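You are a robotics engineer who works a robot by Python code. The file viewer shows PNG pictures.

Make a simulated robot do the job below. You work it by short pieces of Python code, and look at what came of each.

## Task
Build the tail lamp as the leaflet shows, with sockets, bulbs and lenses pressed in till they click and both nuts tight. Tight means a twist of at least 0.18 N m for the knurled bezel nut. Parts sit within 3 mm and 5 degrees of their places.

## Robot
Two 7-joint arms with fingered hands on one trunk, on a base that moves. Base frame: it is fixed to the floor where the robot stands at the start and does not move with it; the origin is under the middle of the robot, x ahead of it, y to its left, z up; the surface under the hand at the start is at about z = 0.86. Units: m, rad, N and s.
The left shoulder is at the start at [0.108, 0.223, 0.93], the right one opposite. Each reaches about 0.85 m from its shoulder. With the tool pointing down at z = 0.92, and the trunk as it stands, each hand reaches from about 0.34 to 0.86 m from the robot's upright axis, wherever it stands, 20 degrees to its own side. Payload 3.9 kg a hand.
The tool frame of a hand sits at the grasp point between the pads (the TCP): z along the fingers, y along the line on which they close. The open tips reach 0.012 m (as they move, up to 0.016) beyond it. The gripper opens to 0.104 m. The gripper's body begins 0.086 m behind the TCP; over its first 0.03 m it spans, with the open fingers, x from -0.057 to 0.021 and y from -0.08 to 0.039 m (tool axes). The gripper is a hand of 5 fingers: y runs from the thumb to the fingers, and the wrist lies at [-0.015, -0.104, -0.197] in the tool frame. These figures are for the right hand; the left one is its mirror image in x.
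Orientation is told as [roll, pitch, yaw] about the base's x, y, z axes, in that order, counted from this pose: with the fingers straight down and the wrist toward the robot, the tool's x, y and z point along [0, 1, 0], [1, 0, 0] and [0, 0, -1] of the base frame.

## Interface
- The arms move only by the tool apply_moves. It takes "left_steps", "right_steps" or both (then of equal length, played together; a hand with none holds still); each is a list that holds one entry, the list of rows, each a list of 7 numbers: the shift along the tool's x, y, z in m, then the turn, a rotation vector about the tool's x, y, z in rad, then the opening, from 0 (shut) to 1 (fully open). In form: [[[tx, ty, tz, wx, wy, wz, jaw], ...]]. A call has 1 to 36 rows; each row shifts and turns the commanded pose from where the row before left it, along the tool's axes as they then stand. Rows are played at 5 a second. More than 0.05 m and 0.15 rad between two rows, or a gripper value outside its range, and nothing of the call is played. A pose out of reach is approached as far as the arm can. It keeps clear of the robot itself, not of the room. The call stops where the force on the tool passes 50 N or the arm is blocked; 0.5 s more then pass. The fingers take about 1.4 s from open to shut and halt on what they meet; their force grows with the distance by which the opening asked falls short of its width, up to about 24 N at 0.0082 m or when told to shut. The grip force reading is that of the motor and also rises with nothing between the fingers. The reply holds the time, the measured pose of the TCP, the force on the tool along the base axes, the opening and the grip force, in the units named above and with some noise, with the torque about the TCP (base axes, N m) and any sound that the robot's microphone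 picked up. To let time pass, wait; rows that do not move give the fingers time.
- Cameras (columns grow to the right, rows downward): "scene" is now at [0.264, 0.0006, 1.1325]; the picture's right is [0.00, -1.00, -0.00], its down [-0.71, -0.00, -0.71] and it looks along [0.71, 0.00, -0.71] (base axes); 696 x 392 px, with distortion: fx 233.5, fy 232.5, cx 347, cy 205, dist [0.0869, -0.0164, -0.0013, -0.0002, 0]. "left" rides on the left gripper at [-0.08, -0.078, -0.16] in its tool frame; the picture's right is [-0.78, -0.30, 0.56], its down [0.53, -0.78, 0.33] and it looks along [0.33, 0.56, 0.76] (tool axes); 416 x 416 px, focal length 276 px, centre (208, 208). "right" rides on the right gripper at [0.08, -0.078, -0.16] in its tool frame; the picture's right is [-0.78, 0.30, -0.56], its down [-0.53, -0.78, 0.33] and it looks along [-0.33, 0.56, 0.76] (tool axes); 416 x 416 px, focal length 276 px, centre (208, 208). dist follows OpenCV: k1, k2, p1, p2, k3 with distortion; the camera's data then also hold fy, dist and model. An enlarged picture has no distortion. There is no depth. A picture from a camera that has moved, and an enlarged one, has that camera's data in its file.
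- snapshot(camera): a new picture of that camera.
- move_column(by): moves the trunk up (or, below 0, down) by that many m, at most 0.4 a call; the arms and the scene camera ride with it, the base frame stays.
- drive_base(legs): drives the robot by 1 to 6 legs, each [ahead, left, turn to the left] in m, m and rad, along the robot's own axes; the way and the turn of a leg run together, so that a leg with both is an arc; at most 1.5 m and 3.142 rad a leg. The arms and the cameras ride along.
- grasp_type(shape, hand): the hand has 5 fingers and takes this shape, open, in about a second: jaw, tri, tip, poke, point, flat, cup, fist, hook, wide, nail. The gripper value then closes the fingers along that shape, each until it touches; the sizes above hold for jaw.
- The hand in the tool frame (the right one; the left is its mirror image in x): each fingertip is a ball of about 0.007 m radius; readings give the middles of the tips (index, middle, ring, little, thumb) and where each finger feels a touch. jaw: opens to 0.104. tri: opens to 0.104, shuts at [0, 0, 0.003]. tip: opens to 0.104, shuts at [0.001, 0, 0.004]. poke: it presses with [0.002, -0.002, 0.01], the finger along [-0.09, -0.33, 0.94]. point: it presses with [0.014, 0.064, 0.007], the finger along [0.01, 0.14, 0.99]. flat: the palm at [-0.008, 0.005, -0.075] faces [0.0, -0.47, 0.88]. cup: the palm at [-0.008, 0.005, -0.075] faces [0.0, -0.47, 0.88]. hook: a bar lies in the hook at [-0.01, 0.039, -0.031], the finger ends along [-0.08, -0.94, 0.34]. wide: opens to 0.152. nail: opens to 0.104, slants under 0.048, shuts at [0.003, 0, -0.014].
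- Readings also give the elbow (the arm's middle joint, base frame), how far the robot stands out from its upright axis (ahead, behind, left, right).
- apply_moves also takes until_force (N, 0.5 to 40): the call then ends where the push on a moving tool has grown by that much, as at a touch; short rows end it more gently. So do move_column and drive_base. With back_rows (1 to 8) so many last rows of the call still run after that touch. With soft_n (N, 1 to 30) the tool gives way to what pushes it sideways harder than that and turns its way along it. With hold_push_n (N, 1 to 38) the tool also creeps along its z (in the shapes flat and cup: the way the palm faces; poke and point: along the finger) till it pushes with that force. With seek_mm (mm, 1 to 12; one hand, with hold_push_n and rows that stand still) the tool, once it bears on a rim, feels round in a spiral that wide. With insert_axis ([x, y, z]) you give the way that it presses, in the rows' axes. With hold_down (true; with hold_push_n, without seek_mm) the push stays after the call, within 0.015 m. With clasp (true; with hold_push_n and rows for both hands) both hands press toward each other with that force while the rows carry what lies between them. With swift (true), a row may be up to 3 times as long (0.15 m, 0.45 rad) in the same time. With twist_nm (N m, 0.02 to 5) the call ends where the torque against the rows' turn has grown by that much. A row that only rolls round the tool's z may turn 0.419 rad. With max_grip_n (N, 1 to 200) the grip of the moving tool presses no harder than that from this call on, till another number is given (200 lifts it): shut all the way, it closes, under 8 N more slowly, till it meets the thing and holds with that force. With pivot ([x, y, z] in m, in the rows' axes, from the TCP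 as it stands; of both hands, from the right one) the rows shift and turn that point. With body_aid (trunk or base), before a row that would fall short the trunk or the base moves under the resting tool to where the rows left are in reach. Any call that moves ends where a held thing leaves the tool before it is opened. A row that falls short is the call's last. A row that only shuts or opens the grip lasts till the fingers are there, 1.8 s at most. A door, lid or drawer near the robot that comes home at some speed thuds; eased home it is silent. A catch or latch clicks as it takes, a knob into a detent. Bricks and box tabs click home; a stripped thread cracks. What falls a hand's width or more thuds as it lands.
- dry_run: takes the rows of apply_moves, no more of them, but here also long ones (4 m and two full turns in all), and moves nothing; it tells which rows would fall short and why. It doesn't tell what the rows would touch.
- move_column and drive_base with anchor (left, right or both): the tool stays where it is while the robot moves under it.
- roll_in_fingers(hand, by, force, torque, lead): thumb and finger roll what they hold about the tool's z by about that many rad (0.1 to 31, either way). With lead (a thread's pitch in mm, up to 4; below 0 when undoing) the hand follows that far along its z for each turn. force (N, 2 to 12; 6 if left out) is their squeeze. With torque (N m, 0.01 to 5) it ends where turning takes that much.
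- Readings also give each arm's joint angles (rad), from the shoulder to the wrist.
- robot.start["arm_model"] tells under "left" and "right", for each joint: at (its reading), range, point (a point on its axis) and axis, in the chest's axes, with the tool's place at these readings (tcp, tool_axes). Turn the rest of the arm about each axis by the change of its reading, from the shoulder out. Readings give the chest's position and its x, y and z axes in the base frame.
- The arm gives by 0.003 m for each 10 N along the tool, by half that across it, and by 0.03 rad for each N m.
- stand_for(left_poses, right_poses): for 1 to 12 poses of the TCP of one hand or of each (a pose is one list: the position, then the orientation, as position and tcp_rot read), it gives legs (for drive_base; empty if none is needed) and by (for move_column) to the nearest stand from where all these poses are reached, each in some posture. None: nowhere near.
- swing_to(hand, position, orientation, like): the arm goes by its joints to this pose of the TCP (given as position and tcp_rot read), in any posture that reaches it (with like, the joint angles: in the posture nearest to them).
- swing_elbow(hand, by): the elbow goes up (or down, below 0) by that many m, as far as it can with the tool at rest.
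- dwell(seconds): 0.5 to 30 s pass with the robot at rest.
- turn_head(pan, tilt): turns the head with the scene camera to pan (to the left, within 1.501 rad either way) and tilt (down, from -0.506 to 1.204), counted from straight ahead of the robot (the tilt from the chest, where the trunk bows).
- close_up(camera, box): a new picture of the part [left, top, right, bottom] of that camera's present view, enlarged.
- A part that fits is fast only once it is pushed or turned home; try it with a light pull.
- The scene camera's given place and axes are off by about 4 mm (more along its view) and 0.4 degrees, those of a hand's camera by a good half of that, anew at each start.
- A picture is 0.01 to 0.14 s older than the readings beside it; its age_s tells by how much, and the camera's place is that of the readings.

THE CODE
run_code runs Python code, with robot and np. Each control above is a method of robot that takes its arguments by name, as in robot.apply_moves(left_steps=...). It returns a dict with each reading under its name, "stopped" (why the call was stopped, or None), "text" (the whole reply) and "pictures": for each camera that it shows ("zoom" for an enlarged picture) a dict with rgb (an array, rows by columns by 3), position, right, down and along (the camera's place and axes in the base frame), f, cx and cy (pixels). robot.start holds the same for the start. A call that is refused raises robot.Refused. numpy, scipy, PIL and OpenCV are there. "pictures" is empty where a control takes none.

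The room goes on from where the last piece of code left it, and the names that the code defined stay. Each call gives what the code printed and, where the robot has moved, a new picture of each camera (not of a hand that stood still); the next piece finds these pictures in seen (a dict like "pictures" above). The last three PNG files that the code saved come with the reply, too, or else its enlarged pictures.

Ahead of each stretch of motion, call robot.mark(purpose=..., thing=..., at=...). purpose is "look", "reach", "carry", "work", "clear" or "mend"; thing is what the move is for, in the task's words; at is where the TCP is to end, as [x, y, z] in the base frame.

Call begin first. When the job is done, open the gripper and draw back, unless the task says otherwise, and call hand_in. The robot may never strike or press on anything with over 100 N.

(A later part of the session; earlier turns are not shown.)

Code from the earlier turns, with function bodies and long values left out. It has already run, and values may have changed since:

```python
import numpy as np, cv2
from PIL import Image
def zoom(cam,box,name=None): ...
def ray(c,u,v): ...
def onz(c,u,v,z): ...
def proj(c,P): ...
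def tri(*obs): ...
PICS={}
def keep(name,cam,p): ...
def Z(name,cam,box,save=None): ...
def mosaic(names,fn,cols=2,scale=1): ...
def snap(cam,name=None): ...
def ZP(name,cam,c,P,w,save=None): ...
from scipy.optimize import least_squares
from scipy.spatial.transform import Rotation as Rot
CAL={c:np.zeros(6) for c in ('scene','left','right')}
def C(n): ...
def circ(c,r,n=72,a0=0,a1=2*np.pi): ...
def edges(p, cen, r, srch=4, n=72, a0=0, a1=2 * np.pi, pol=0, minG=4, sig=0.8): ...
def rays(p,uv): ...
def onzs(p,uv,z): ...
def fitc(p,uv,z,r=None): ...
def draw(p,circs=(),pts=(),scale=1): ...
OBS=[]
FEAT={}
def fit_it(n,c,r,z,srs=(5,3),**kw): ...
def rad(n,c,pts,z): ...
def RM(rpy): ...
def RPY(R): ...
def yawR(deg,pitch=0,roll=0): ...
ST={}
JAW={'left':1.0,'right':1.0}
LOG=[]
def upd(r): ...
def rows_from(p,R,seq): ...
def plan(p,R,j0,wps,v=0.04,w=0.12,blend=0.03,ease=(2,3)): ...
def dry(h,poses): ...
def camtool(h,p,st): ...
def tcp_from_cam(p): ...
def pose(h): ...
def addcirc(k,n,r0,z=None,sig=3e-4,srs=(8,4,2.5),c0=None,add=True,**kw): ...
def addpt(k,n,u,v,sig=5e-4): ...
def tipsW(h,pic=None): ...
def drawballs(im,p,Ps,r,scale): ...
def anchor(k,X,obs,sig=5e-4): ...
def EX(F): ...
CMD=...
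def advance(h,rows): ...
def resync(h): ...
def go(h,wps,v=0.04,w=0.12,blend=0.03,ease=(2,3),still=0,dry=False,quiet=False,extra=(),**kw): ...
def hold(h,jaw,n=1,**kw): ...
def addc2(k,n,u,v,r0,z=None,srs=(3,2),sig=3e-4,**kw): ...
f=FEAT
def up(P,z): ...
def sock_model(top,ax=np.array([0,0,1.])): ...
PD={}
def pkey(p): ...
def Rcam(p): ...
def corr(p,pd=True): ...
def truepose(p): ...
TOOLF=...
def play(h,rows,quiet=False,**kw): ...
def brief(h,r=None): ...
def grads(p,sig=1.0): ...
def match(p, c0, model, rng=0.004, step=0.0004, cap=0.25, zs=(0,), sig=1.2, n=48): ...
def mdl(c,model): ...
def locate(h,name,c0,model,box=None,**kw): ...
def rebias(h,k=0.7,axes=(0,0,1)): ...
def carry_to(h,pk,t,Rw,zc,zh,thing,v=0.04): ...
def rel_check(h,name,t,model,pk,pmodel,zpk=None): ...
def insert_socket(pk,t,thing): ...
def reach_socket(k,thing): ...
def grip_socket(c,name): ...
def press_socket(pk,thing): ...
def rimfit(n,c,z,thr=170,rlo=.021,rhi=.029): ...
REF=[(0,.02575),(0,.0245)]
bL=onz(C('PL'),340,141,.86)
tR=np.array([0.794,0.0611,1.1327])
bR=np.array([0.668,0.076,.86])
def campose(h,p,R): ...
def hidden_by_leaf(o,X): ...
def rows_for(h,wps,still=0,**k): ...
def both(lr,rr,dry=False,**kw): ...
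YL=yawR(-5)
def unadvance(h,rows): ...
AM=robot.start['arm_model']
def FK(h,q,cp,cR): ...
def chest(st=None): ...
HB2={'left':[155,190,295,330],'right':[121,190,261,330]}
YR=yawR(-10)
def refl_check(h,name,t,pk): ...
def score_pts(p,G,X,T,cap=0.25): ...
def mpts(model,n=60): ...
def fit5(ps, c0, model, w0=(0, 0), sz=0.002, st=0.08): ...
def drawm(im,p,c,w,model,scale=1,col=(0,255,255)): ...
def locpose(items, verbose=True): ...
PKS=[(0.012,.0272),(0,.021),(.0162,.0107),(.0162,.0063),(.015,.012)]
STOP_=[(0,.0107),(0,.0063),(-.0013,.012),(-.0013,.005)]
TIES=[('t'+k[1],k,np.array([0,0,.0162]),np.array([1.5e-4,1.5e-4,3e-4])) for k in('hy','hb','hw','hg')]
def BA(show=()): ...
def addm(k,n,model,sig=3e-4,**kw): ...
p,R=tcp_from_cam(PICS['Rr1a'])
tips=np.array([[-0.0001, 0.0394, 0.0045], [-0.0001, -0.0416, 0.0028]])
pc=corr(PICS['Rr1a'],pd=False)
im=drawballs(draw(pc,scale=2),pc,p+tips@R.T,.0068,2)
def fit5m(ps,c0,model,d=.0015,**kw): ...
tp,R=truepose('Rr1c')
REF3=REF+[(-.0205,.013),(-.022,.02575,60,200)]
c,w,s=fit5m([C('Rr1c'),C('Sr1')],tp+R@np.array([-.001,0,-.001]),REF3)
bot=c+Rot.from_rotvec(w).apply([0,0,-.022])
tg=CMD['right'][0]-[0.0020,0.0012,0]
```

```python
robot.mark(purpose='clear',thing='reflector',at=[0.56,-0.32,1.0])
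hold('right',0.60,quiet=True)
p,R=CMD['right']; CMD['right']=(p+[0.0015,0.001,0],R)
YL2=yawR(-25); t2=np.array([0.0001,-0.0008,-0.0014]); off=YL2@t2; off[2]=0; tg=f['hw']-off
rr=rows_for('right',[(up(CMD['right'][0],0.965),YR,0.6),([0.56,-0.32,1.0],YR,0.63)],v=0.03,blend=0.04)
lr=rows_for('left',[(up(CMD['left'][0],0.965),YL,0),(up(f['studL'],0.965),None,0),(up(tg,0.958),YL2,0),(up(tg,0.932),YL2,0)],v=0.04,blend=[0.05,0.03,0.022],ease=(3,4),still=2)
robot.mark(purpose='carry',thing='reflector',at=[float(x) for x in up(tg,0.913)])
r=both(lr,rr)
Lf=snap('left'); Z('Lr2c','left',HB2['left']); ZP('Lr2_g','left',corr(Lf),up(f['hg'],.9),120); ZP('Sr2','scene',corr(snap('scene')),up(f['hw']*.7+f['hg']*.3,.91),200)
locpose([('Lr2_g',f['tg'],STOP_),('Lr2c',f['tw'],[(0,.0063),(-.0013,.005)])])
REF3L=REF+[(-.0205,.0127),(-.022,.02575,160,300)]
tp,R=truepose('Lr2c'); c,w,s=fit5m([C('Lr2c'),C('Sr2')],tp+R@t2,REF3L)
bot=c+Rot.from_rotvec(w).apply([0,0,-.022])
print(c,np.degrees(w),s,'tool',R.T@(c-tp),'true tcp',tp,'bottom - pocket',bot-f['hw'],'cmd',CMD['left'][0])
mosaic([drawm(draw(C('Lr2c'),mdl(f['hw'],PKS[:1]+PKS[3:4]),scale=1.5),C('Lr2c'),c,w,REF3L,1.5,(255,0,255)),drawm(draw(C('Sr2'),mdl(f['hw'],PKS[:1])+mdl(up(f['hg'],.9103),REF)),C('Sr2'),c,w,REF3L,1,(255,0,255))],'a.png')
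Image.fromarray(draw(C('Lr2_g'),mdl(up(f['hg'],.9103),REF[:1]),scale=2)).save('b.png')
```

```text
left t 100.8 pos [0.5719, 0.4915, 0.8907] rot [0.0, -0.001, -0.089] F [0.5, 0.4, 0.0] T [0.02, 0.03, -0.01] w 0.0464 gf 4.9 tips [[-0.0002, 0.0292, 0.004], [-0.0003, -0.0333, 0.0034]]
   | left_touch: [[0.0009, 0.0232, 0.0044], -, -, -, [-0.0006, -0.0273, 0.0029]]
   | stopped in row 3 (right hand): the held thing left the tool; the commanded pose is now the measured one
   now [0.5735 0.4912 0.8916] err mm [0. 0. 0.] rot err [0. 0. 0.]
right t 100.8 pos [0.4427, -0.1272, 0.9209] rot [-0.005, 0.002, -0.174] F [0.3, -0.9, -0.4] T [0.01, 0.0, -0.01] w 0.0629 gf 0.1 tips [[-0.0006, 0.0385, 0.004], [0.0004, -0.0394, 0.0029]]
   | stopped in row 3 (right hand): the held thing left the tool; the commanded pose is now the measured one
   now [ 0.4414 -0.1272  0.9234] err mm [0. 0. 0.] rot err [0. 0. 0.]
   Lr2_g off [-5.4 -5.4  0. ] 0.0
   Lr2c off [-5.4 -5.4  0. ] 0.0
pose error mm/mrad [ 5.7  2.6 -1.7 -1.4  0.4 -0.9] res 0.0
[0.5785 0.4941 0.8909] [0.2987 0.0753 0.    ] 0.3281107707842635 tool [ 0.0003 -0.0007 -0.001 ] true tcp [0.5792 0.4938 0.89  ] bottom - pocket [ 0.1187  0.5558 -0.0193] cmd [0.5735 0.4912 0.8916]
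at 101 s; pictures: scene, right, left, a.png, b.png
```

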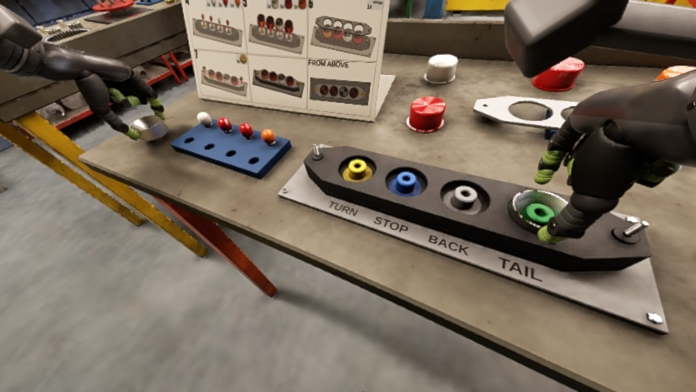

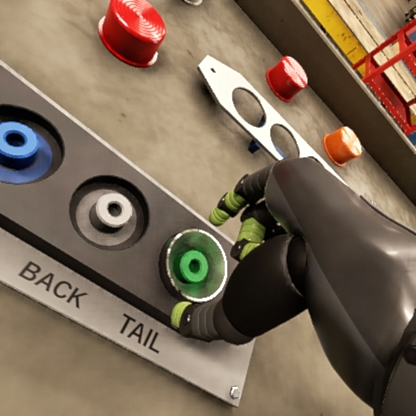

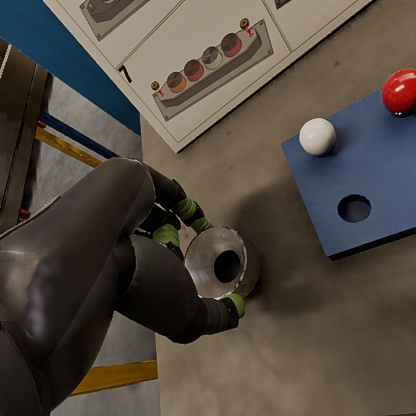

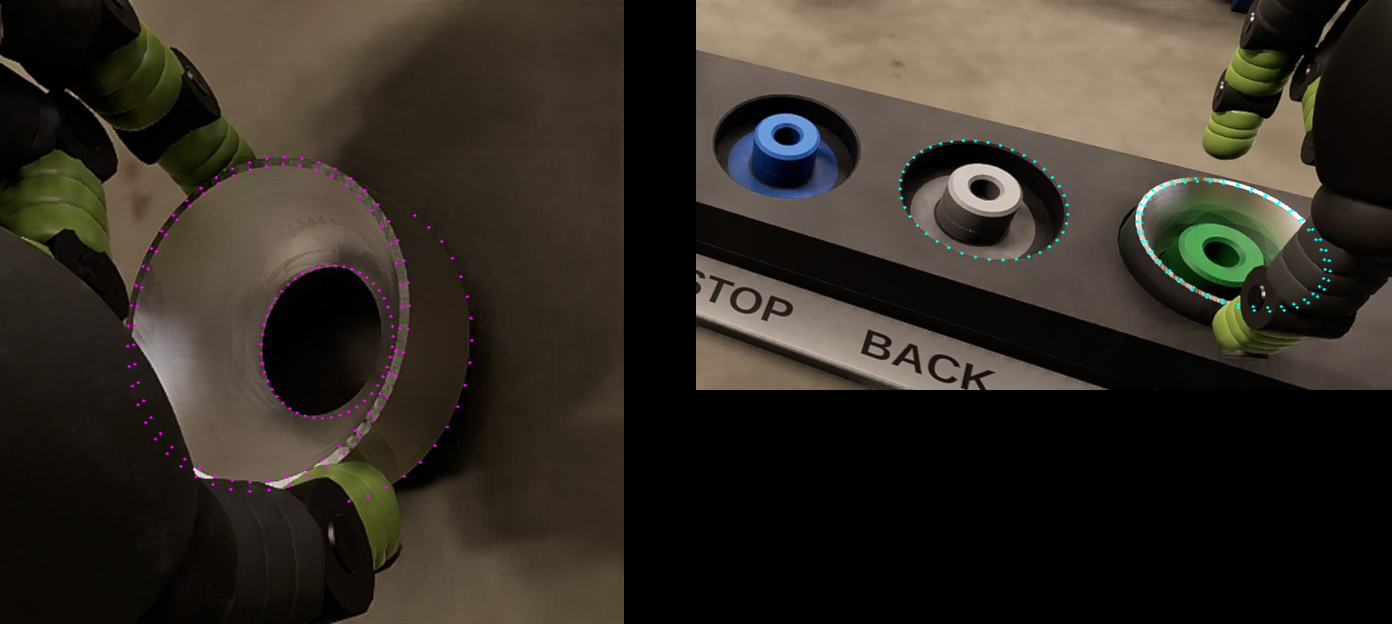

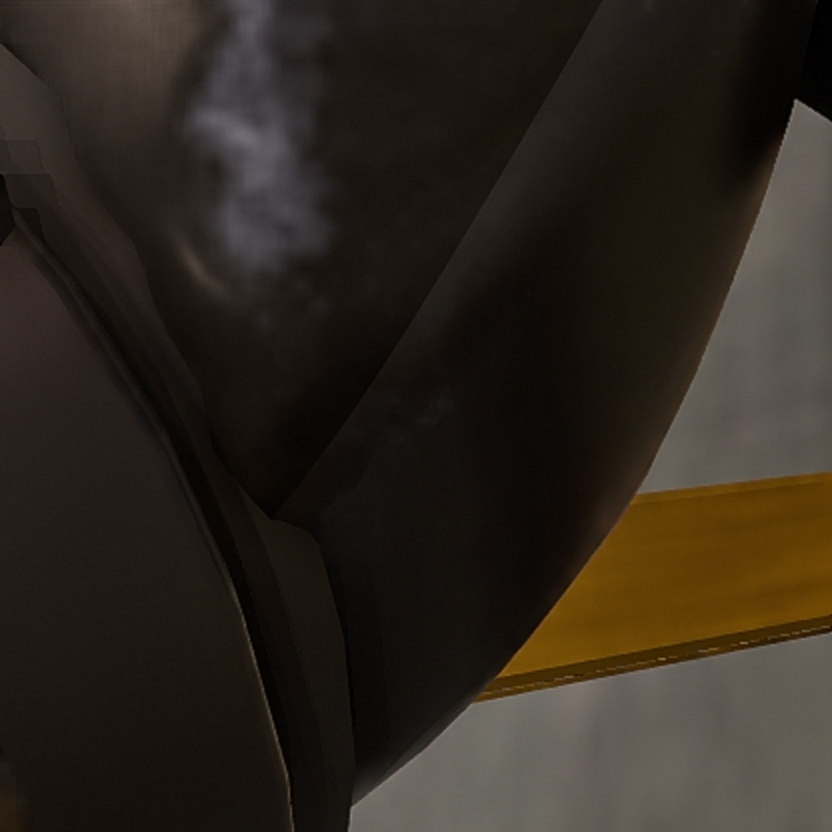

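```python
PD.pop(pkey(PICS['Lr2c']),None)
for h in('left','right'): CMD[h]=(np.array(ST[h+'_position']),RM(ST[h+'_tcp_rot']))
JAW['right']=0.6;JAW['left']=0
rr=rows_for('right',[(up(CMD['right'][0],0.965),YR,0.6),([0.56,-0.32,1.0],YR,0.63)],v=0.03,blend=0.04)
lr=rows_for('left',[(up(CMD['left'][0],0.965),YL,0),(up(f['studL'],0.965),None,0),(up(tg,0.958),YL2,0),(up(tg,0.932),YL2,0)],v=0.04,blend=[0.05,0.03,0.022],ease=(2,4),still=2)
r=both(lr,rr)
def refl_meas(h,pk,t,nb,tag):
    Lf=snap(h); Z(tag,h,HB2[h]); items=[(tag,f['t'+pk[1]],[(0,.0063),(-.0013,.005)])]
    if nb:
        ZP(tag+'n',h,corr(Lf),f[nb],120); items.append((tag+'n',f[nb],STOP_))
    ZP(tag+'s','scene',corr(snap('scene')),up(f[pk],.91),200)
    locpose(items)
    tp,R=truepose(tag); az=np.degrees(np.arctan2(*(PICS[tag]['position']-tp)[1::-1]))%360
    M=REF+[(-.0205,.0127),(-.022,.02575,az-70,az+70)]
    c,w,s=fit5m([C(tag)],tp+R@t,M,sz=.001)
    bot=c+Rot.from_rotvec(w).apply([0,0,-.022])
    print(c,'tilt',np.degrees(w).round(1),round(s,2),'tool',R.T@(c-tp),'true tcp',tp,'bottom - pocket',bot-f[pk],'cmd',CMD[h][0])
    mosaic([drawm(draw(C(tag),mdl(f[pk],PKS[:1]+PKS[3:4]),scale=1.5),C(tag),c,w,M,1.5,(255,0,255)),drawm(draw(C(tag+'s'),mdl(f[pk],PKS[:1])),C(tag+'s'),c,w,M,1,(255,0,255))],'a.png')
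    return bot-tp,tp
if not r['stopped']: d,tp=refl_meas('left','hw',t2,'tg','Lr2c')
```

```text
left t 105.8 pos [0.459, -0.0629, 0.9325] rot [-0.003, 0.0, -0.436] F [-0.2, -0.2, 1.0] T [-0.01, 0.02, -0.01] w 0.0464 gf 5.0 tips [[-0.0002, 0.0292, 0.004], [0.001, -0.0311, 0.0026]]
   | left_mean force: [0.01, 0.1, -0.41]
   | left_touch: [[0.0009, 0.0237, 0.0047], -, -, -, [-0.0004, -0.0259, 0.0031]]
   now [ 0.4598 -0.0621  0.9317] err mm [-0.6 -0.1 -0.3] rot err [ 0.001  0.004 -0.001]
right t 105.8 pos [0.5609, -0.3211, 1.0009] rot [0.002, 0.0, -0.173] F [0.3, -0.5, 0.3] T [0.01, -0.02, -0.01] w 0.0655 gf 0.0 tips [[0.0004, 0.0391, 0.0043], [0.0004, -0.0398, 0.0033]]
   | right_mean force: [-0.03, 0.12, -0.02]
   now [ 0.5586 -0.3196  1.0018] err mm [-1.4  0.4  1.8] rot err [0.004 0.003 0.001]
   Lr2c off [0.  0.6 0. ] 0.68
   Lr2cn off [-0.8  0.6  0. ] 0.79
pose error mm/mrad [ 0.5 -0.5 -0.3 -0.7  0.1  2. ] res 1.1
[ 0.4599 -0.0616  0.9328] tilt [0.4 0.2 0. ] 0.68 tool [ 0.0008 -0.0007 -0.0014] true tcp [ 0.4603 -0.0626  0.9314] bottom - pocket [0.0001 0.0001 0.0226] cmd [ 0.4604 -0.062   0.932 ]
at 106 s; pictures: scene, right, left, a.png
```

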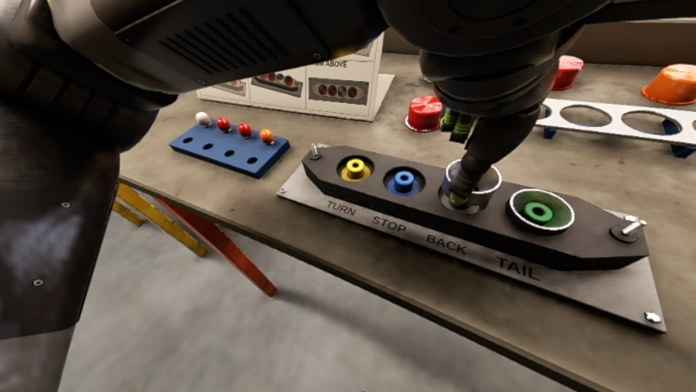

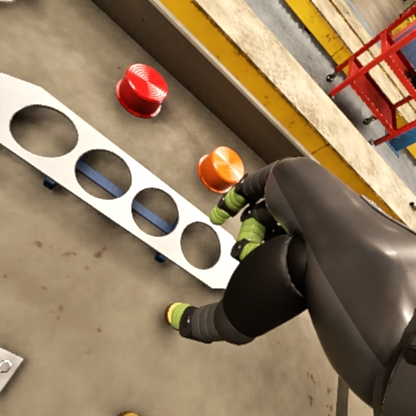

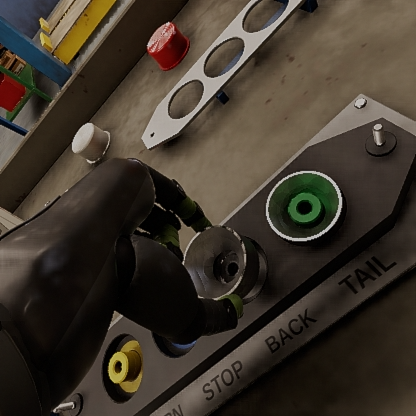

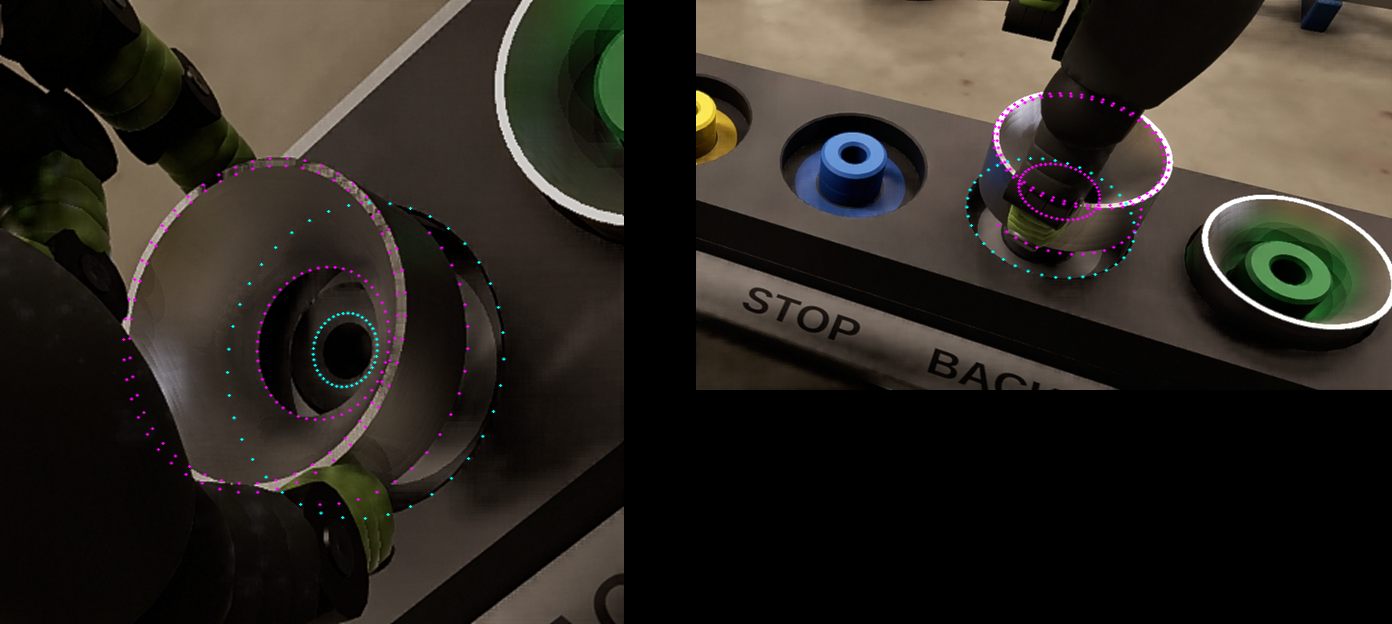

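```python
Z('R3_bz1','right',[0,70,140,210]);Z('R3_bz2','right',[115,165,255,305]);Z('R3_lr','right',[105,55,175,125]);Z('R3_lo','right',[185,135,255,205])
Z('L5_bz','left',[130,70,230,170]);Z('L5_bz2','left',[190,0,300,110])
tg=CMD['left'][0].copy()
r=go('left',[(up(tg,0.9125),YL2,0)],v=0.004,ease=(0,0),until_force=4)
if r['left_position'][2]<0.917:
    robot.mark(purpose='clear',thing='reflector',at=[float(x) for x in up(tg,0.96)])
    hold('left',0.66)
Z('Lr2d','left',HB2['left']);ZP('Sr2d','scene',corr(snap('scene')),up(f['hw'],.91),200); mosaic(['Lr2d',draw(C('Sr2d'),mdl(up(f['hw'],.9103),REF[:1])+mdl(up(f['hg'],.9103),REF[:1]))],'a.png')
```

```text
left t 107.2 pos [0.4596, -0.0622, 0.912] rot [-0.001, 0.0, -0.436] F [1.0, 1.1, 1.8] T [0.03, 0.01, -0.01] w 0.0456 gf 4.6 tips [[-0.0002, 0.0292, 0.004], [0.0, -0.0319, 0.0033]]
   | left_touch: [[0.0012, 0.0253, 0.0035], -, -, -, [-0.0011, -0.0277, 0.0043]]
   now [ 0.4609 -0.0631  0.9122] err mm [ 0.5 -1.1 -0.3] rot err [ 0.001  0.001 -0.001]
left t 108.8 pos [0.4596, -0.0622, 0.9118] rot [-0.001, 0.002, -0.436] F [-0.4, 0.0, -0.4] T [-0.04, 0.01, 0.05] w 0.071 gf 0.0 tips [[0.0003, 0.0415, 0.0044], [-0.0007, -0.0434, 0.003]]
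   | left_mean force: [-0.08, 0.11, 0.53]
   now [ 0.4609 -0.0631  0.912 ] err mm [ 0.5 -1.1 -0.5] rot err [ 0.001  0.002 -0.001]
at 109 s; pictures: scene, left, a.png
```

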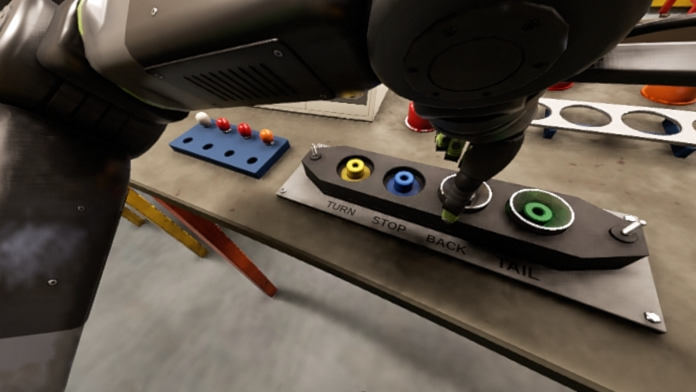

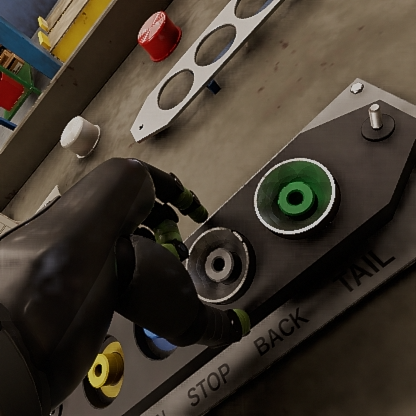

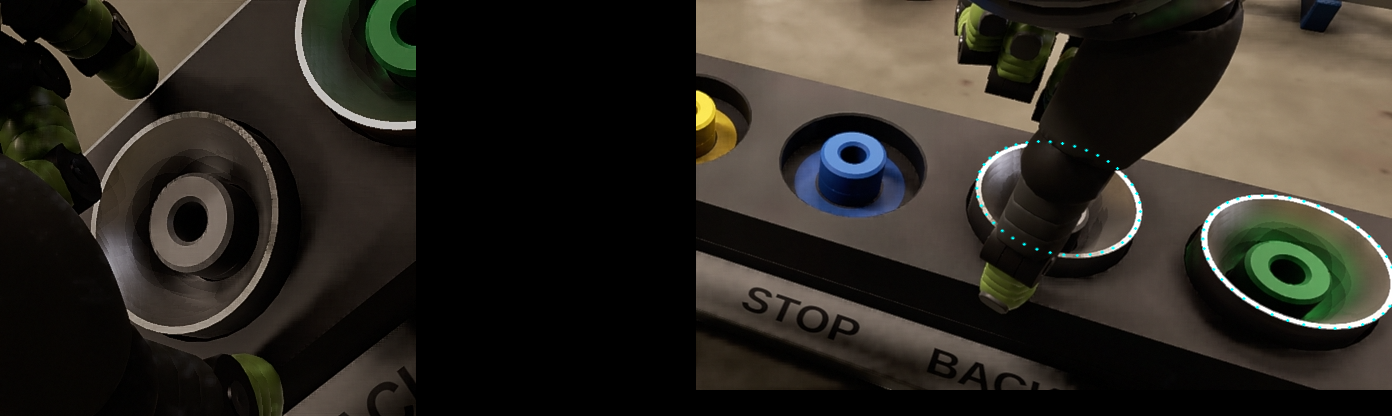

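```python
import time
def rodr(ax,a):
    K=np.array([[0,-ax[2],ax[1]],[ax[2],0,-ax[0]],[-ax[1],ax[0],0]]); return np.eye(3)+np.sin(a)*K+(1-np.cos(a))*K@K
AMN={h:dict(at=np.array(AM[h]['at']),pt=np.array(AM[h]['point']),ax=np.array([np.array(a)/np.linalg.norm(a) for a in AM[h]['axis']]),tcp=np.array(AM[h]['tcp']),Rt=Rot.from_matrix(np.array(AM[h]['tool_axes']).T).as_matrix(),rng=np.array(AM[h]['range'])) for h in AM}
def FK2(h,q,cp,cR):
    m=AMN[h]; R=cR.copy(); t=cp.copy(); pts=[];axs=[]
    for i in range(7):
        p=m['pt'][i]; pts.append(R@p+t); axs.append(R@m['ax'][i]); Ri=rodr(m['ax'][i],q[i]-m['at'][i]); t=R@(p-Ri@p)+t; R=R@Ri
    return np.array(pts),R@m['tcp']+t,R@m['Rt'],np.array(axs)
def chest_at(x,y,hd,by):
    bow=max(0,0.355-1.44*by); Rz=rodr([0,0,1],hd)
    return np.array([x,y,0])+Rz@np.array([0.072-0.36*min(by,.25),0,0.9425+by]),Rz@rodr([0,1,0],bow)
EV=np.array([0.970,-0.243,0]);EU=np.array([0.243,0.970,0]);V0=0.342
LA=(bL-bR);LB=(tR-bR); LAn=LA/np.linalg.norm(LA); LBp=LB-LAn*(LB@LAn); LBn=LBp/np.linalg.norm(LBp)
def d_leaf(X):
    d=X-bR; a=np.clip(d@LAn,-0.005,np.linalg.norm(LA)); b=np.clip(d@LBn,0,np.linalg.norm(LBp)+.005)
    return np.linalg.norm(d-a[:,None]*LAn-b[:,None]*LBn,axis=1)-0.004
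GUS=np.array([[0.853,0.136,0.863]])+np.linspace(0,1,12)[:,None]*(np.array([0.76,0.149,1.04])-[0.853,0.136,0.863])
GUS=np.vstack([GUS,GUS+LAn*0.255])
W0=np.array([0.971,0.03,0]);WN=np.array([0.967,-0.255,0])
def d_env(X):
    dw=np.hypot(np.maximum(abs((X-W0)@WN-0.006)-0.006,0),np.maximum(X[:,2]-0.927,0))
    dg=np.linalg.norm(X[:,None]-GUS[None],axis=2).min(1)
    return np.minimum.reduce([d_leaf(X),dw,dg])
def d_table(X):
    return np.hypot(np.maximum(V0-X@EV,0),np.maximum(X[:,2]-0.86,0))
HS=np.array([[-.018,-.02,-.10,.05],[-.015,-.06,-.13,.045],[0,.052,-.035,.012],[0,.045,-.07,.015],[0,-.055,-.035,.014],[0,-.065,-.07,.02],[-.03,.012,-.058,.028],[.08,-.078,-.16,.03],[.09,-.095,-.185,.03],[.04,-.09,-.18,.025]])
HT=np.array([[0,.04,.004,.008],[0,-.04,.004,.008]])
def spheres(h,J,t,R):
    H=HS.copy(); 
    if h=='left': H[:,0]*=-1
    s=np.linspace(0,1,6)[:,None]
    X=np.vstack([t+H[:,:3]@R.T,J[6:7],J[5]+s*(J[3]-J[5]),J[3]+s*(J[1]-J[3])]); r=np.r_[H[:,3],.045,[.055]*6,[.065]*6]
    return X,r
def clear(h,J,t,R):
    X,r=spheres(h,J,t,R); Xt=t+HT[:,:3]@R.T
    return d_env(X)-r,d_table(X)-r,d_env(Xt)-HT[:,3]
def grasp_R(yaw,roll): return yawR(yaw)@rodr([0,1,0],np.radians(roll))
ra=np.array([0.9549,0.2143,0.8822]);rb=np.array([0.9811,0.2984,0.8822])
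def search(h,x0,vmax=-0.25,targets=(ra,rb),cmin=0.04,maxroll=35):
    m=AMN[h]
    def res(x):
        bx,by_,hd,by=x[:4]; cp,cR=chest_at(bx,by_,hd,by); out=[[max(0,(np.array([bx,by_,0])@EV-V0)-vmax)*300,hd*.3,by*.5,by_*.5]]
        for i,T in enumerate(targets):
            k=x[4+9*i:13+9*i]; J,t,R,_=FK2(h,k[:7],cp,cR); Rg=grasp_R(np.degrees(k[7]),np.degrees(k[8]))
            a,b,c=clear(h,J,t,R); mg=np.minimum(k[:7]-m['rng'][:,0],m['rng'][:,1]-k[:7])
            out+=[(t-T)*1000,Rot.from_matrix(R@Rg.T).as_rotvec()*200,np.maximum(cmin-a,0)*100,np.maximum(.015-b[:10],0)*100,np.maximum(.08-b[10:],0)*50,np.maximum(.015-c,0)*100,np.maximum(.25-mg,0)*10,[max(0,0.6-k[3])*5,k[8]*.7]]
        return np.concatenate(out)
    lo=np.r_[-.3,-.8,-1.6,0,np.tile(np.r_[m['rng'][:,0],-3.2,-np.radians(maxroll)],len(targets))];hi=np.r_[.6,.9,1.6,.3,np.tile(np.r_[m['rng'][:,1],3.2,np.radians(maxroll)],len(targets))]
    s=least_squares(res,np.clip(x0,lo+1e-3,hi-1e-3),bounds=(lo,hi),max_nfev=60); x=s.x
    cp,cR=chest_at(*x[:4]); print(h,'cost',round(s.cost,2),'stand',x[:4].round(3),'v',round(np.array([x[0],x[1],0])@EV-V0,3))
    for i,T in enumerate(targets):
        k=x[4+9*i:13+9*i]; J,t,R,_=FK2(h,k[:7],cp,cR); a,b,c=clear(h,J,t,R)
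        print('   q',k[:7].round(2),'yaw,roll',np.degrees(k[7:]).round(),'err',np.linalg.norm(t-T).round(4),'clear',a.min().round(3),a.argmin(),b[:10].min().round(3),b[10:].min().round(3),'elbow',J[3].round(2),'sh',J[1].round(2))
    return x,s.cost
q0=[1.8,0.6,-1.0,0.8,-1.5,1.2,-2.5]
t0=time.time()
for vm in(-0.25,-0.18):
    for hd,yw,ro in((0.9,0.8,-0.4),(0.9,0.8,0.4),(0.3,0.3,0.4)):
        search('right',np.r_[0.1,-0.05,hd,0.1,q0,yw,ro,q0,yw,ro],vm)
print(time.time()-t0)
```

```text
right cost 131.08 stand [0.111 0.059 0.985 0.122] v -0.248
   q [ 0.98  1.31 -0.6   1.17 -1.72  0.84 -2.42] yaw,roll [11. 35.] err 0.0012 clear -0.004 2 0.025 0.077 elbow [ 0.64 -0.12  1.  ] sh [ 0.33 -0.01  1.06]
   q [ 2.02  0.82 -2.36  0.58 -0.97  0.77 -2.93] yaw,roll [26.  8.] err 0.0006 clear -0.043 13 0.043 0.127 elbow [0.65 0.05 1.11] sh [ 0.33 -0.01  1.06]
right cost 108.21 stand [0.126 0.08  0.961 0.064] v -0.239
   q [ 1.83  1.38 -1.36  1.14 -1.47  1.04 -2.8 ] yaw,roll [27. 23.] err 0.0011 clear -0.007 6 0.036 0.072 elbow [ 0.66 -0.09  1.  ] sh [0.36 0.02 1.  ]
   q [ 1.76  1.23 -1.32  1.06 -1.6   0.86 -2.39] yaw,roll [13. 35.] err 0.0014 clear -0.019 14 0.025 0.067 elbow [ 0.68 -0.05  0.99] sh [0.36 0.02 1.  ]
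right cost 108.21 stand [0.126 0.08  0.961 0.064] v -0.239
   q [ 1.83  1.38 -1.36  1.14 -1.47  1.04 -2.8 ] yaw,roll [27. 23.] err 0.0011 clear -0.007 6 0.036 0.072 elbow [ 0.66 -0.09  1.  ] sh [0.36 0.02 1.  ]
   q [ 1.76  1.23 -1.32  1.06 -1.6   0.86 -2.39] yaw,roll [13. 35.] err 0.0014 clear -0.019 14 0.025 0.067 elbow [ 0.68 -0.05  0.99] sh [0.36 0.02 1.  ]
right cost 54.57 stand [0.195 0.076 0.964 0.066] v -0.172
   q [ 1.79  1.44 -1.28  1.46 -1.63  1.17 -2.93] yaw,roll [46.  6.] err 0.0005 clear -0.001 6 0.043 0.074 elbow [ 0.73 -0.12  1.  ] sh [0.43 0.02 1.  ]
   q [ 1.77  1.19 -1.23  1.2  -1.7   1.17 -2.86] yaw,roll [42. 10.] err 0.001 clear -0.007 6 0.043 0.073 elbow [ 0.75 -0.04  1.  ] sh [0.43 0.02 1.  ]
right cost 54.57 stand [0.195 0.076 0.964 0.066] v -0.172
   q [ 1.79  1.44 -1.28  1.46 -1.63  1.17 -2.93] yaw,roll [46.  6.] err 0.0005 clear -0.001 6 0.043 0.074 elbow [ 0.73 -0.12  1.  ] sh [0.43 0.02 1.  ]
   q [ 1.77  1.19 -1.23  1.2  -1.7   1.17 -2.86] yaw,roll [42. 10.] err 0.001 clear -0.007 6 0.043 0.073 elbow [ 0.75 -0.04  1.  ] sh [0.43 0.02 1.  ]
right cost 54.57 stand [0.195 0.076 0.964 0.066] v -0.172
   q [ 1.78  1.44 -1.27  1.46 -1.63  1.17 -2.93] yaw,roll [46.  6.] err 0.0005 clear -0.001 6 0.043 0.074 elbow [ 0.73 -0.12  1.  ] sh [0.43 0.02 1.  ]
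   q [ 1.77  1.19 -1.23  1.2  -1.7   1.17 -2.86] yaw,roll [42. 10.] err 0.001 clear -0.007 6 0.043 0.073 elbow [ 0.75 -0.04  1.  ] sh [0.43 0.02 1.  ]
12.843025207519531
at 109 s; pictures: none, as the robot has not moved
```

```python
import io,contextlib
rng=np.random.default_rng(0)
def multi(h,T,vm,n,seedfun,**kw):
    out=[]
    for i in range(n):
        x0=seedfun(); b=io.StringIO()
        with contextlib.redirect_stdout(b): x,c=search(h,x0,vm,T,**kw)
        out.append((c,x,b.getvalue()))
    out.sort(key=lambda a:a[0]); seen_=[]
    for c,x,s in out:
        if any(abs(c-d)<0.3 for d in seen_): continue
        seen_.append(c); print(s,end='')
        if len(seen_)>=4: break
    return out
def seed(h,nT=1):
    q=np.array([1.8,0.9,-1.2,1.0,-1.5,1.2,-2.2]) if h=='right' else np.array([1.8,0.9,-1.2,1.0,1.5,-1.2,0.6])
    y=rng.uniform(-.2,.8); k=np.r_[q+rng.normal(0,.5,7),rng.uniform(-2.2,2.2),rng.uniform(-.6,.6)]
    return np.r_[0.12+0.25*y,y,rng.uniform(-1.4,1.4),rng.uniform(0.05,.3),np.tile(k,nT)]
t0=time.time()
oR=multi('right',(rb,),-0.22,22,lambda:seed('right'),maxroll=50)
print(time.time()-t0)
oL=multi('left',(rb,),-0.22,22,lambda:seed('left'),maxroll=50)
print(time.time()-t0)
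```

```text
right cost 0.1 stand [0.282 0.622 1.015 0.072] v -0.22
   q [ 1.85  0.71  1.34  1.39 -1.97 -1.28  0.65] yaw,roll [-99.  -2.] err 0.0 clear 0.04 13 0.043 0.08 elbow [0.83 0.65 1.02] sh [0.51 0.57 1.  ]
right cost 2.9 stand [0.279 0.604 1.343 0.3  ] v -0.218
   q [ 0.32  1.79 -1.96  1.05 -0.76  0.95 -1.12] yaw,roll [-106.   -5.] err 0.0002 clear 0.021 14 0.043 0.132 elbow [0.81 0.48 1.29] sh [0.5  0.57 1.24]
right cost 47.96 stand [0.26  0.796 0.349 0.289] v -0.283
   q [ 1.47  0.88 -2.32  0.6  -1.67  0.94 -1.17] yaw,roll [-88.  14.] err 0.0 clear -0.029 13 0.042 0.122 elbow [0.64 0.44 1.2 ] sh [0.35 0.59 1.23]
right cost 48.28 stand [0.349 0.893 0.328 0.145] v -0.22
   q [ 0.75  1.86 -1.1   1.47 -2.15  0.46 -1.09] yaw,roll [-69.  38.] err 0.0 clear -0.029 11 0.021 0.089 elbow [0.54 0.39 1.15] sh [0.48 0.7  1.08]
14.29823899269104
left cost 0.13 stand [ 0.266  0.56  -0.832  0.088] v -0.22
   q [ 1.68  0.96 -1.23  1.19  1.88 -1.12 -1.41] yaw,roll [-127.   29.] err 0.0 clear 0.04 6 0.039 0.08 elbow [0.81 0.68 1.  ] sh [0.48 0.65 1.02]
left cost 14.21 stand [ 0.346  0.879 -1.377  0.073] v -0.22
   q [ 1.8   1.21 -1.57  1.52  0.66 -0.94  2.26] yaw,roll [ -3. -50.] err 0.0006 clear 0.002 2 0.009 0.064 elbow [0.9  0.77 1.  ] sh [0.58 0.84 1.01]
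left cost 47.9 stand [ 0.132  0.025 -0.764  0.3  ] v -0.22
   q [ 1.35  1.06 -2.08  0.6   1.32 -0.96  2.05] yaw,roll [ 75. -17.] err 0.0 clear -0.029 13 0.041 0.12 elbow [0.61 0.25 1.19] sh [0.3  0.17 1.24]
left cost 56.66 stand [ 0.119 -0.026 -0.427  0.222] v -0.22
   q [ 1.59  0.9  -2.22  0.8   0.85 -0.25  0.25] yaw,roll [-42.  50.] err 0.0003 clear -0.033 12 0.031 0.087 elbow [0.54 0.3  1.15] sh [0.24 0.16 1.16]
36.050031423568726
at 109 s; pictures: none, as the robot has not moved
```

```python
print(np.array([l['stands out'] for l in LOG if 'stands out' in l]).min(0))
robot.mark(purpose='clear',thing='reflector',at=[0.48,0.25,1.02])
r=go('left',[(up(CMD['left'][0],0.96),YL2,0.66),([0.48,0.25,1.02],yawR(-25),0.64)],v=0.04,blend=0.04)
robot.mark(purpose='look',thing='room between base and bench legs',at=[0.48,0.25,1.02])
upd(robot.turn_head(pan=0.3,tilt=1.15)); Sd=snap('scene','Sdown')
Image.fromarray(cv2.resize(Sd['rgb'],None,fx=2,fy=2,interpolation=cv2.INTER_CUBIC)).save('a.png')
print({k:v for k,v in Sd.items() if k!='rgb'},ST['stands out'])
```

```text
[0.548 0.45  0.297 0.451]
left t 112.1 pos [0.4798, 0.2494, 1.0192] rot [0.001, 0.004, -0.438] F [-0.2, 0.1, 0.1] T [-0.01, -0.01, 0.01] w 0.0687 gf 0.0 tips [[0.0002, 0.0412, 0.004], [-0.0002, -0.0412, 0.0024]]
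   now [0.4797 0.2479 1.0194] err mm [-0.3 -2.1 -0.6] rot err [ 0.004  0.003 -0.001]
{'position': array([0.2101, 0.0176, 1.0911]), 'right': array([ 0.2757, -0.9558, -0.1023]), 'down': array([-0.96  , -0.2685, -0.0793]), 'along': array([ 0.0483,  0.12  , -0.9916]), 'f': 233.5, 'cx': 347.0, 'cy': 205.0, 'fy': 232.5, 'dist': array([ 0.0869, -0.0164, -0.0013, -0.0002,  0.    ]), 'model': 'radial', 'age_s': 0.024, 'cam': 'scene'} [0.617, 0.452, 0.569, 0.561]
at 114 s; pictures: scene, left, a.png
```

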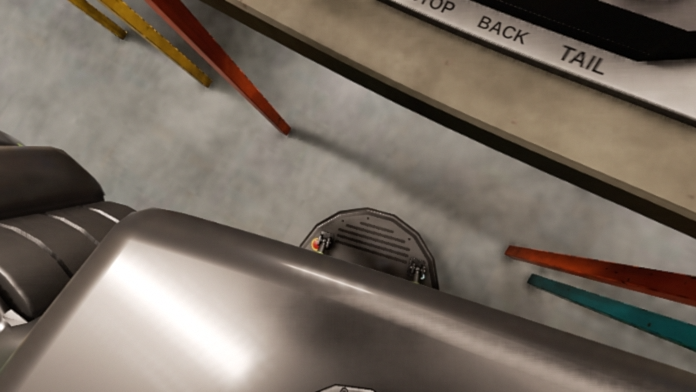

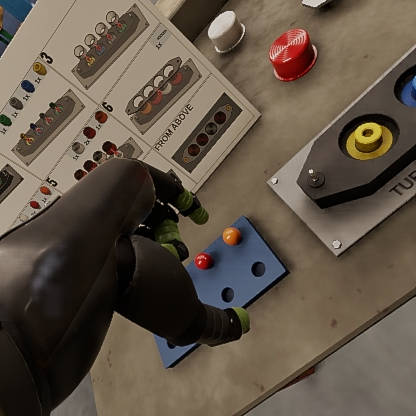

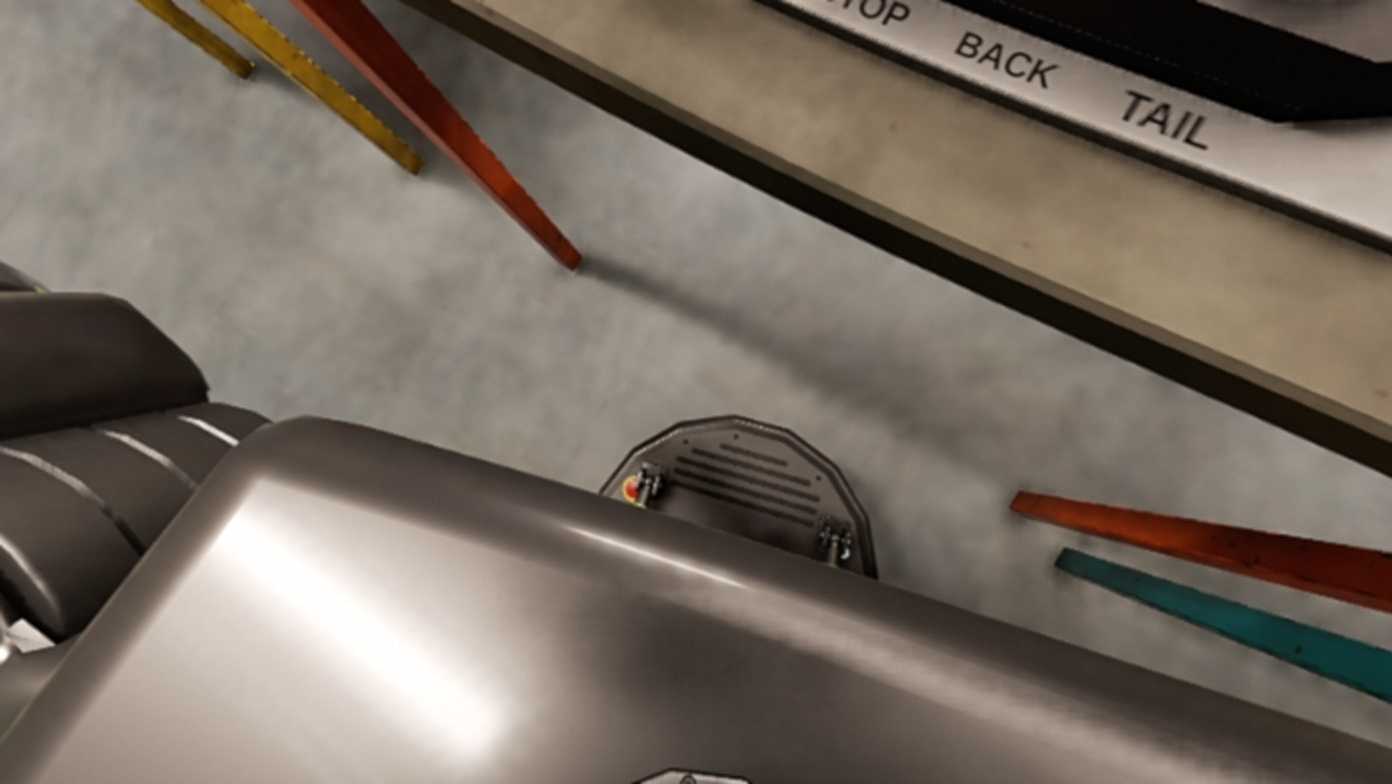

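```python
c=C('Sdown')
for z in(0.15,0.25,0.32): print(z,onzs(c,[(300,246),(316,222),(342,211),(368,208),(392,213),(416,229),(435,258),(439,288)],z)[:,:2].round(2).tolist())
print('legs',onzs(c,[(287,132),(208,85),(124,37),(508,251),(530,281)],0).round(3))
print('edge',onzs(c,[(228,0),(400,90),(696,212)],0.86).round(3), (onzs(c,[(228,0),(400,90),(696,212)],0.86)@EV))
print('edge low',(onzs(c,[(200,0),(400,110),(696,236)],0.83)@EV),(onzs(c,[(200,0),(400,110),(696,236)],0.82)@EV))
for z in(0.8,0.9,0.95): print('chest',z,onzs(c,[(150,208),(300,246),(439,288),(696,375)],z)[:,:2].round(3).tolist())
# pillar and neighbour bench
print(tri((C('L0'),130,98),(C('S0'),316,30)))
print('pillar edges in R1',[ray(C('R1'),u,v)[1].round(3) for u,v in((62,10),(98,25),(155,5),(140,92))],C('R1')['position'])
Image.fromarray(cv2.resize(np.hstack([PICS['Lr2a']['rgb']*0,PICS['L0']['rgb']])[:,416:],None,fx=1.5,fy=1.5)).save('a.png')
```

```text
0.15 [[0.04, 0.28], [0.15, 0.24], [0.22, 0.15], [0.26, 0.05], [0.27, -0.05], [0.23, -0.15], [0.14, -0.24], [0.04, -0.28]]
0.25 [[0.06, 0.25], [0.16, 0.22], [0.22, 0.13], [0.26, 0.05], [0.26, -0.04], [0.23, -0.13], [0.15, -0.22], [0.06, -0.25]]
0.32 [[0.07, 0.23], [0.16, 0.2], [0.22, 0.12], [0.25, 0.04], [0.26, -0.04], [0.23, -0.12], [0.16, -0.2], [0.07, -0.23]]
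legs [[ 0.526  0.538  0.   ]
 [ 0.655  0.997  0.   ]
 [ 0.785  1.497  0.   ]
 [ 0.249 -0.552  0.   ]
 [ 0.154 -0.653  0.   ]]
edge [[ 0.399  0.227  0.86 ]
 [ 0.346  0.025  0.86 ]
 [ 0.289 -0.225  0.86 ]] [0.3315 0.3293 0.3345]
edge low [0.3327 0.3261 0.3321] [0.3376 0.3309 0.3371]
chest 0.8 [[0.15, 0.304], [0.157, 0.096], [0.159, -0.078], [0.154, -0.314]]
chest 0.9 [[0.171, 0.205], [0.176, 0.068], [0.177, -0.046], [0.174, -0.202]]
chest 0.95 [[0.182, 0.156], [0.185, 0.054], [0.186, -0.03], [0.184, -0.146]]
(array([0.703 , 0.1374, 1.1275]), [112.0, 112.0])
pillar edges in R1 [array([ 0.557,  0.782, -0.279]), array([ 0.626,  0.723, -0.291]), array([ 0.746,  0.635, -0.201]), array([ 0.687,  0.586, -0.43 ])] [ 0.575  -0.2501  1.2072]
at 114 s; pictures: a.png
```

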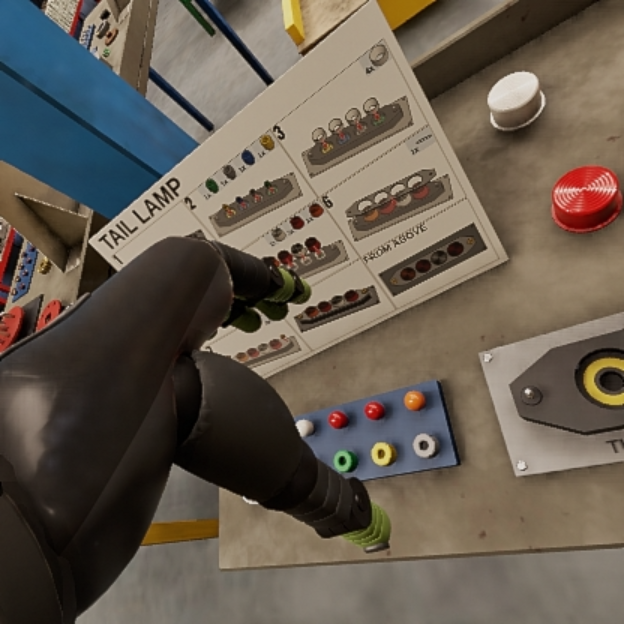

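```python
def az(n,u,v): o,d=ray(C(n),u,v); return o[:2],np.arctan2(d[1],d[0])
def cross2(a,b):
    (o1,t1),(o2,t2)=a,b; s=np.linalg.solve(np.array([[np.cos(t1),-np.cos(t2)],[np.sin(t1),-np.sin(t2)]]),o2-o1); return o1+s[0]*np.array([np.cos(t1),np.sin(t1)])
eL=[az('L0',u/2.5,v/2.5) for u,v in((165,170),(130,200),(100,320))]; print([np.degrees(e[1]).round(1) for e in eL])
eR=[az('R1',u,v) for u,v in((155,5),(98,25),(62,10))]
for i in range(3): print([cross2(eL[i],eR[j]).round(2) for j in range(3)])
print(np.degrees(az('PL',372,3)[1]),np.degrees(az('PL',400,2)[1]))
print('neighbour leaflet',tri((C('L0'),11,130),(C('PL'),342,9)),onz(C('L0'),54,182,.86))
V0=0.331
LEGS=np.array([[0.526,0.538],[0.655,0.997],[0.249,-0.552],[0.154,-0.653]])
def base_clear(x,y,hd):
    # distance of the legs from the base (round front r=0.28, body 0.30 wide and 0.45 back)
    d=(LEGS-[x,y])@np.array([[np.cos(hd),-np.sin(hd)],[np.sin(hd),np.cos(hd)]])
    return np.hypot(d[:,0]-np.clip(d[:,0],-0.17,0),d[:,1])-0.29-0.028
def chest_clear(x,y,hd,by):
    cp,cR=chest_at(x,y,hd,by)
    X=cp+np.array([[a,b,c] for a in(.11,-.1) for b in(-.16,0,.16) for c in(0,-.15)]+[[a,b,-.3] for a in(.1,-.1) for b in(-.11,.11)]+[[.037,b,-.075] for b in(-.27,.27)])@cR.T
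    return d_tables(X)
NB0=np.array([0.6188,0.9791,0])
def d_tables(X):
    v=X@EV-V0;u=X@EU
    d1=np.sqrt(np.maximum(-v,0)**2+np.maximum(u-0.695,0)**2+np.maximum(X[:,2]-0.86,0)**2+np.maximum(.81-X[:,2],0)**2)
    d2=np.sqrt(np.maximum((NB0-X)@EV,0)**2+np.maximum((NB0-X)@EU,0)**2+np.maximum(X[:,2]-0.93,0)**2+np.maximum(.81-X[:,2],0)**2)
    return np.minimum(d1,d2)
print(np.array([0.495,0.59,0])@EU,NB0@EU,NB0@EV-V0,chest_clear(0,0,0,0).min(),base_clear(0,0,0))
```

```text
[np.float64(22.4), np.float64(25.5), np.float64(33.8)]
[array([1.58, 0.61]), array([1.17, 0.44]), array([1.02, 0.38])]
[array([1.79, 0.78]), array([1.24, 0.52]), array([1.06, 0.44])]
[array([3.23, 2.01]), array([1.57, 0.9 ]), array([1.23, 0.67])]
31.14411166725782 26.321213737968126
neighbour leaflet (array([1.1665, 0.7077, 1.1293]), [21.7, 21.7]) [1.3259 0.9379 0.86  ]
0.6925849999999999 1.1000954 0.03131469999999997 0.13000127329715616 [0.4344 0.8749 0.2876 0.3529]
at 114 s; pictures: none, as the robot has not moved
```

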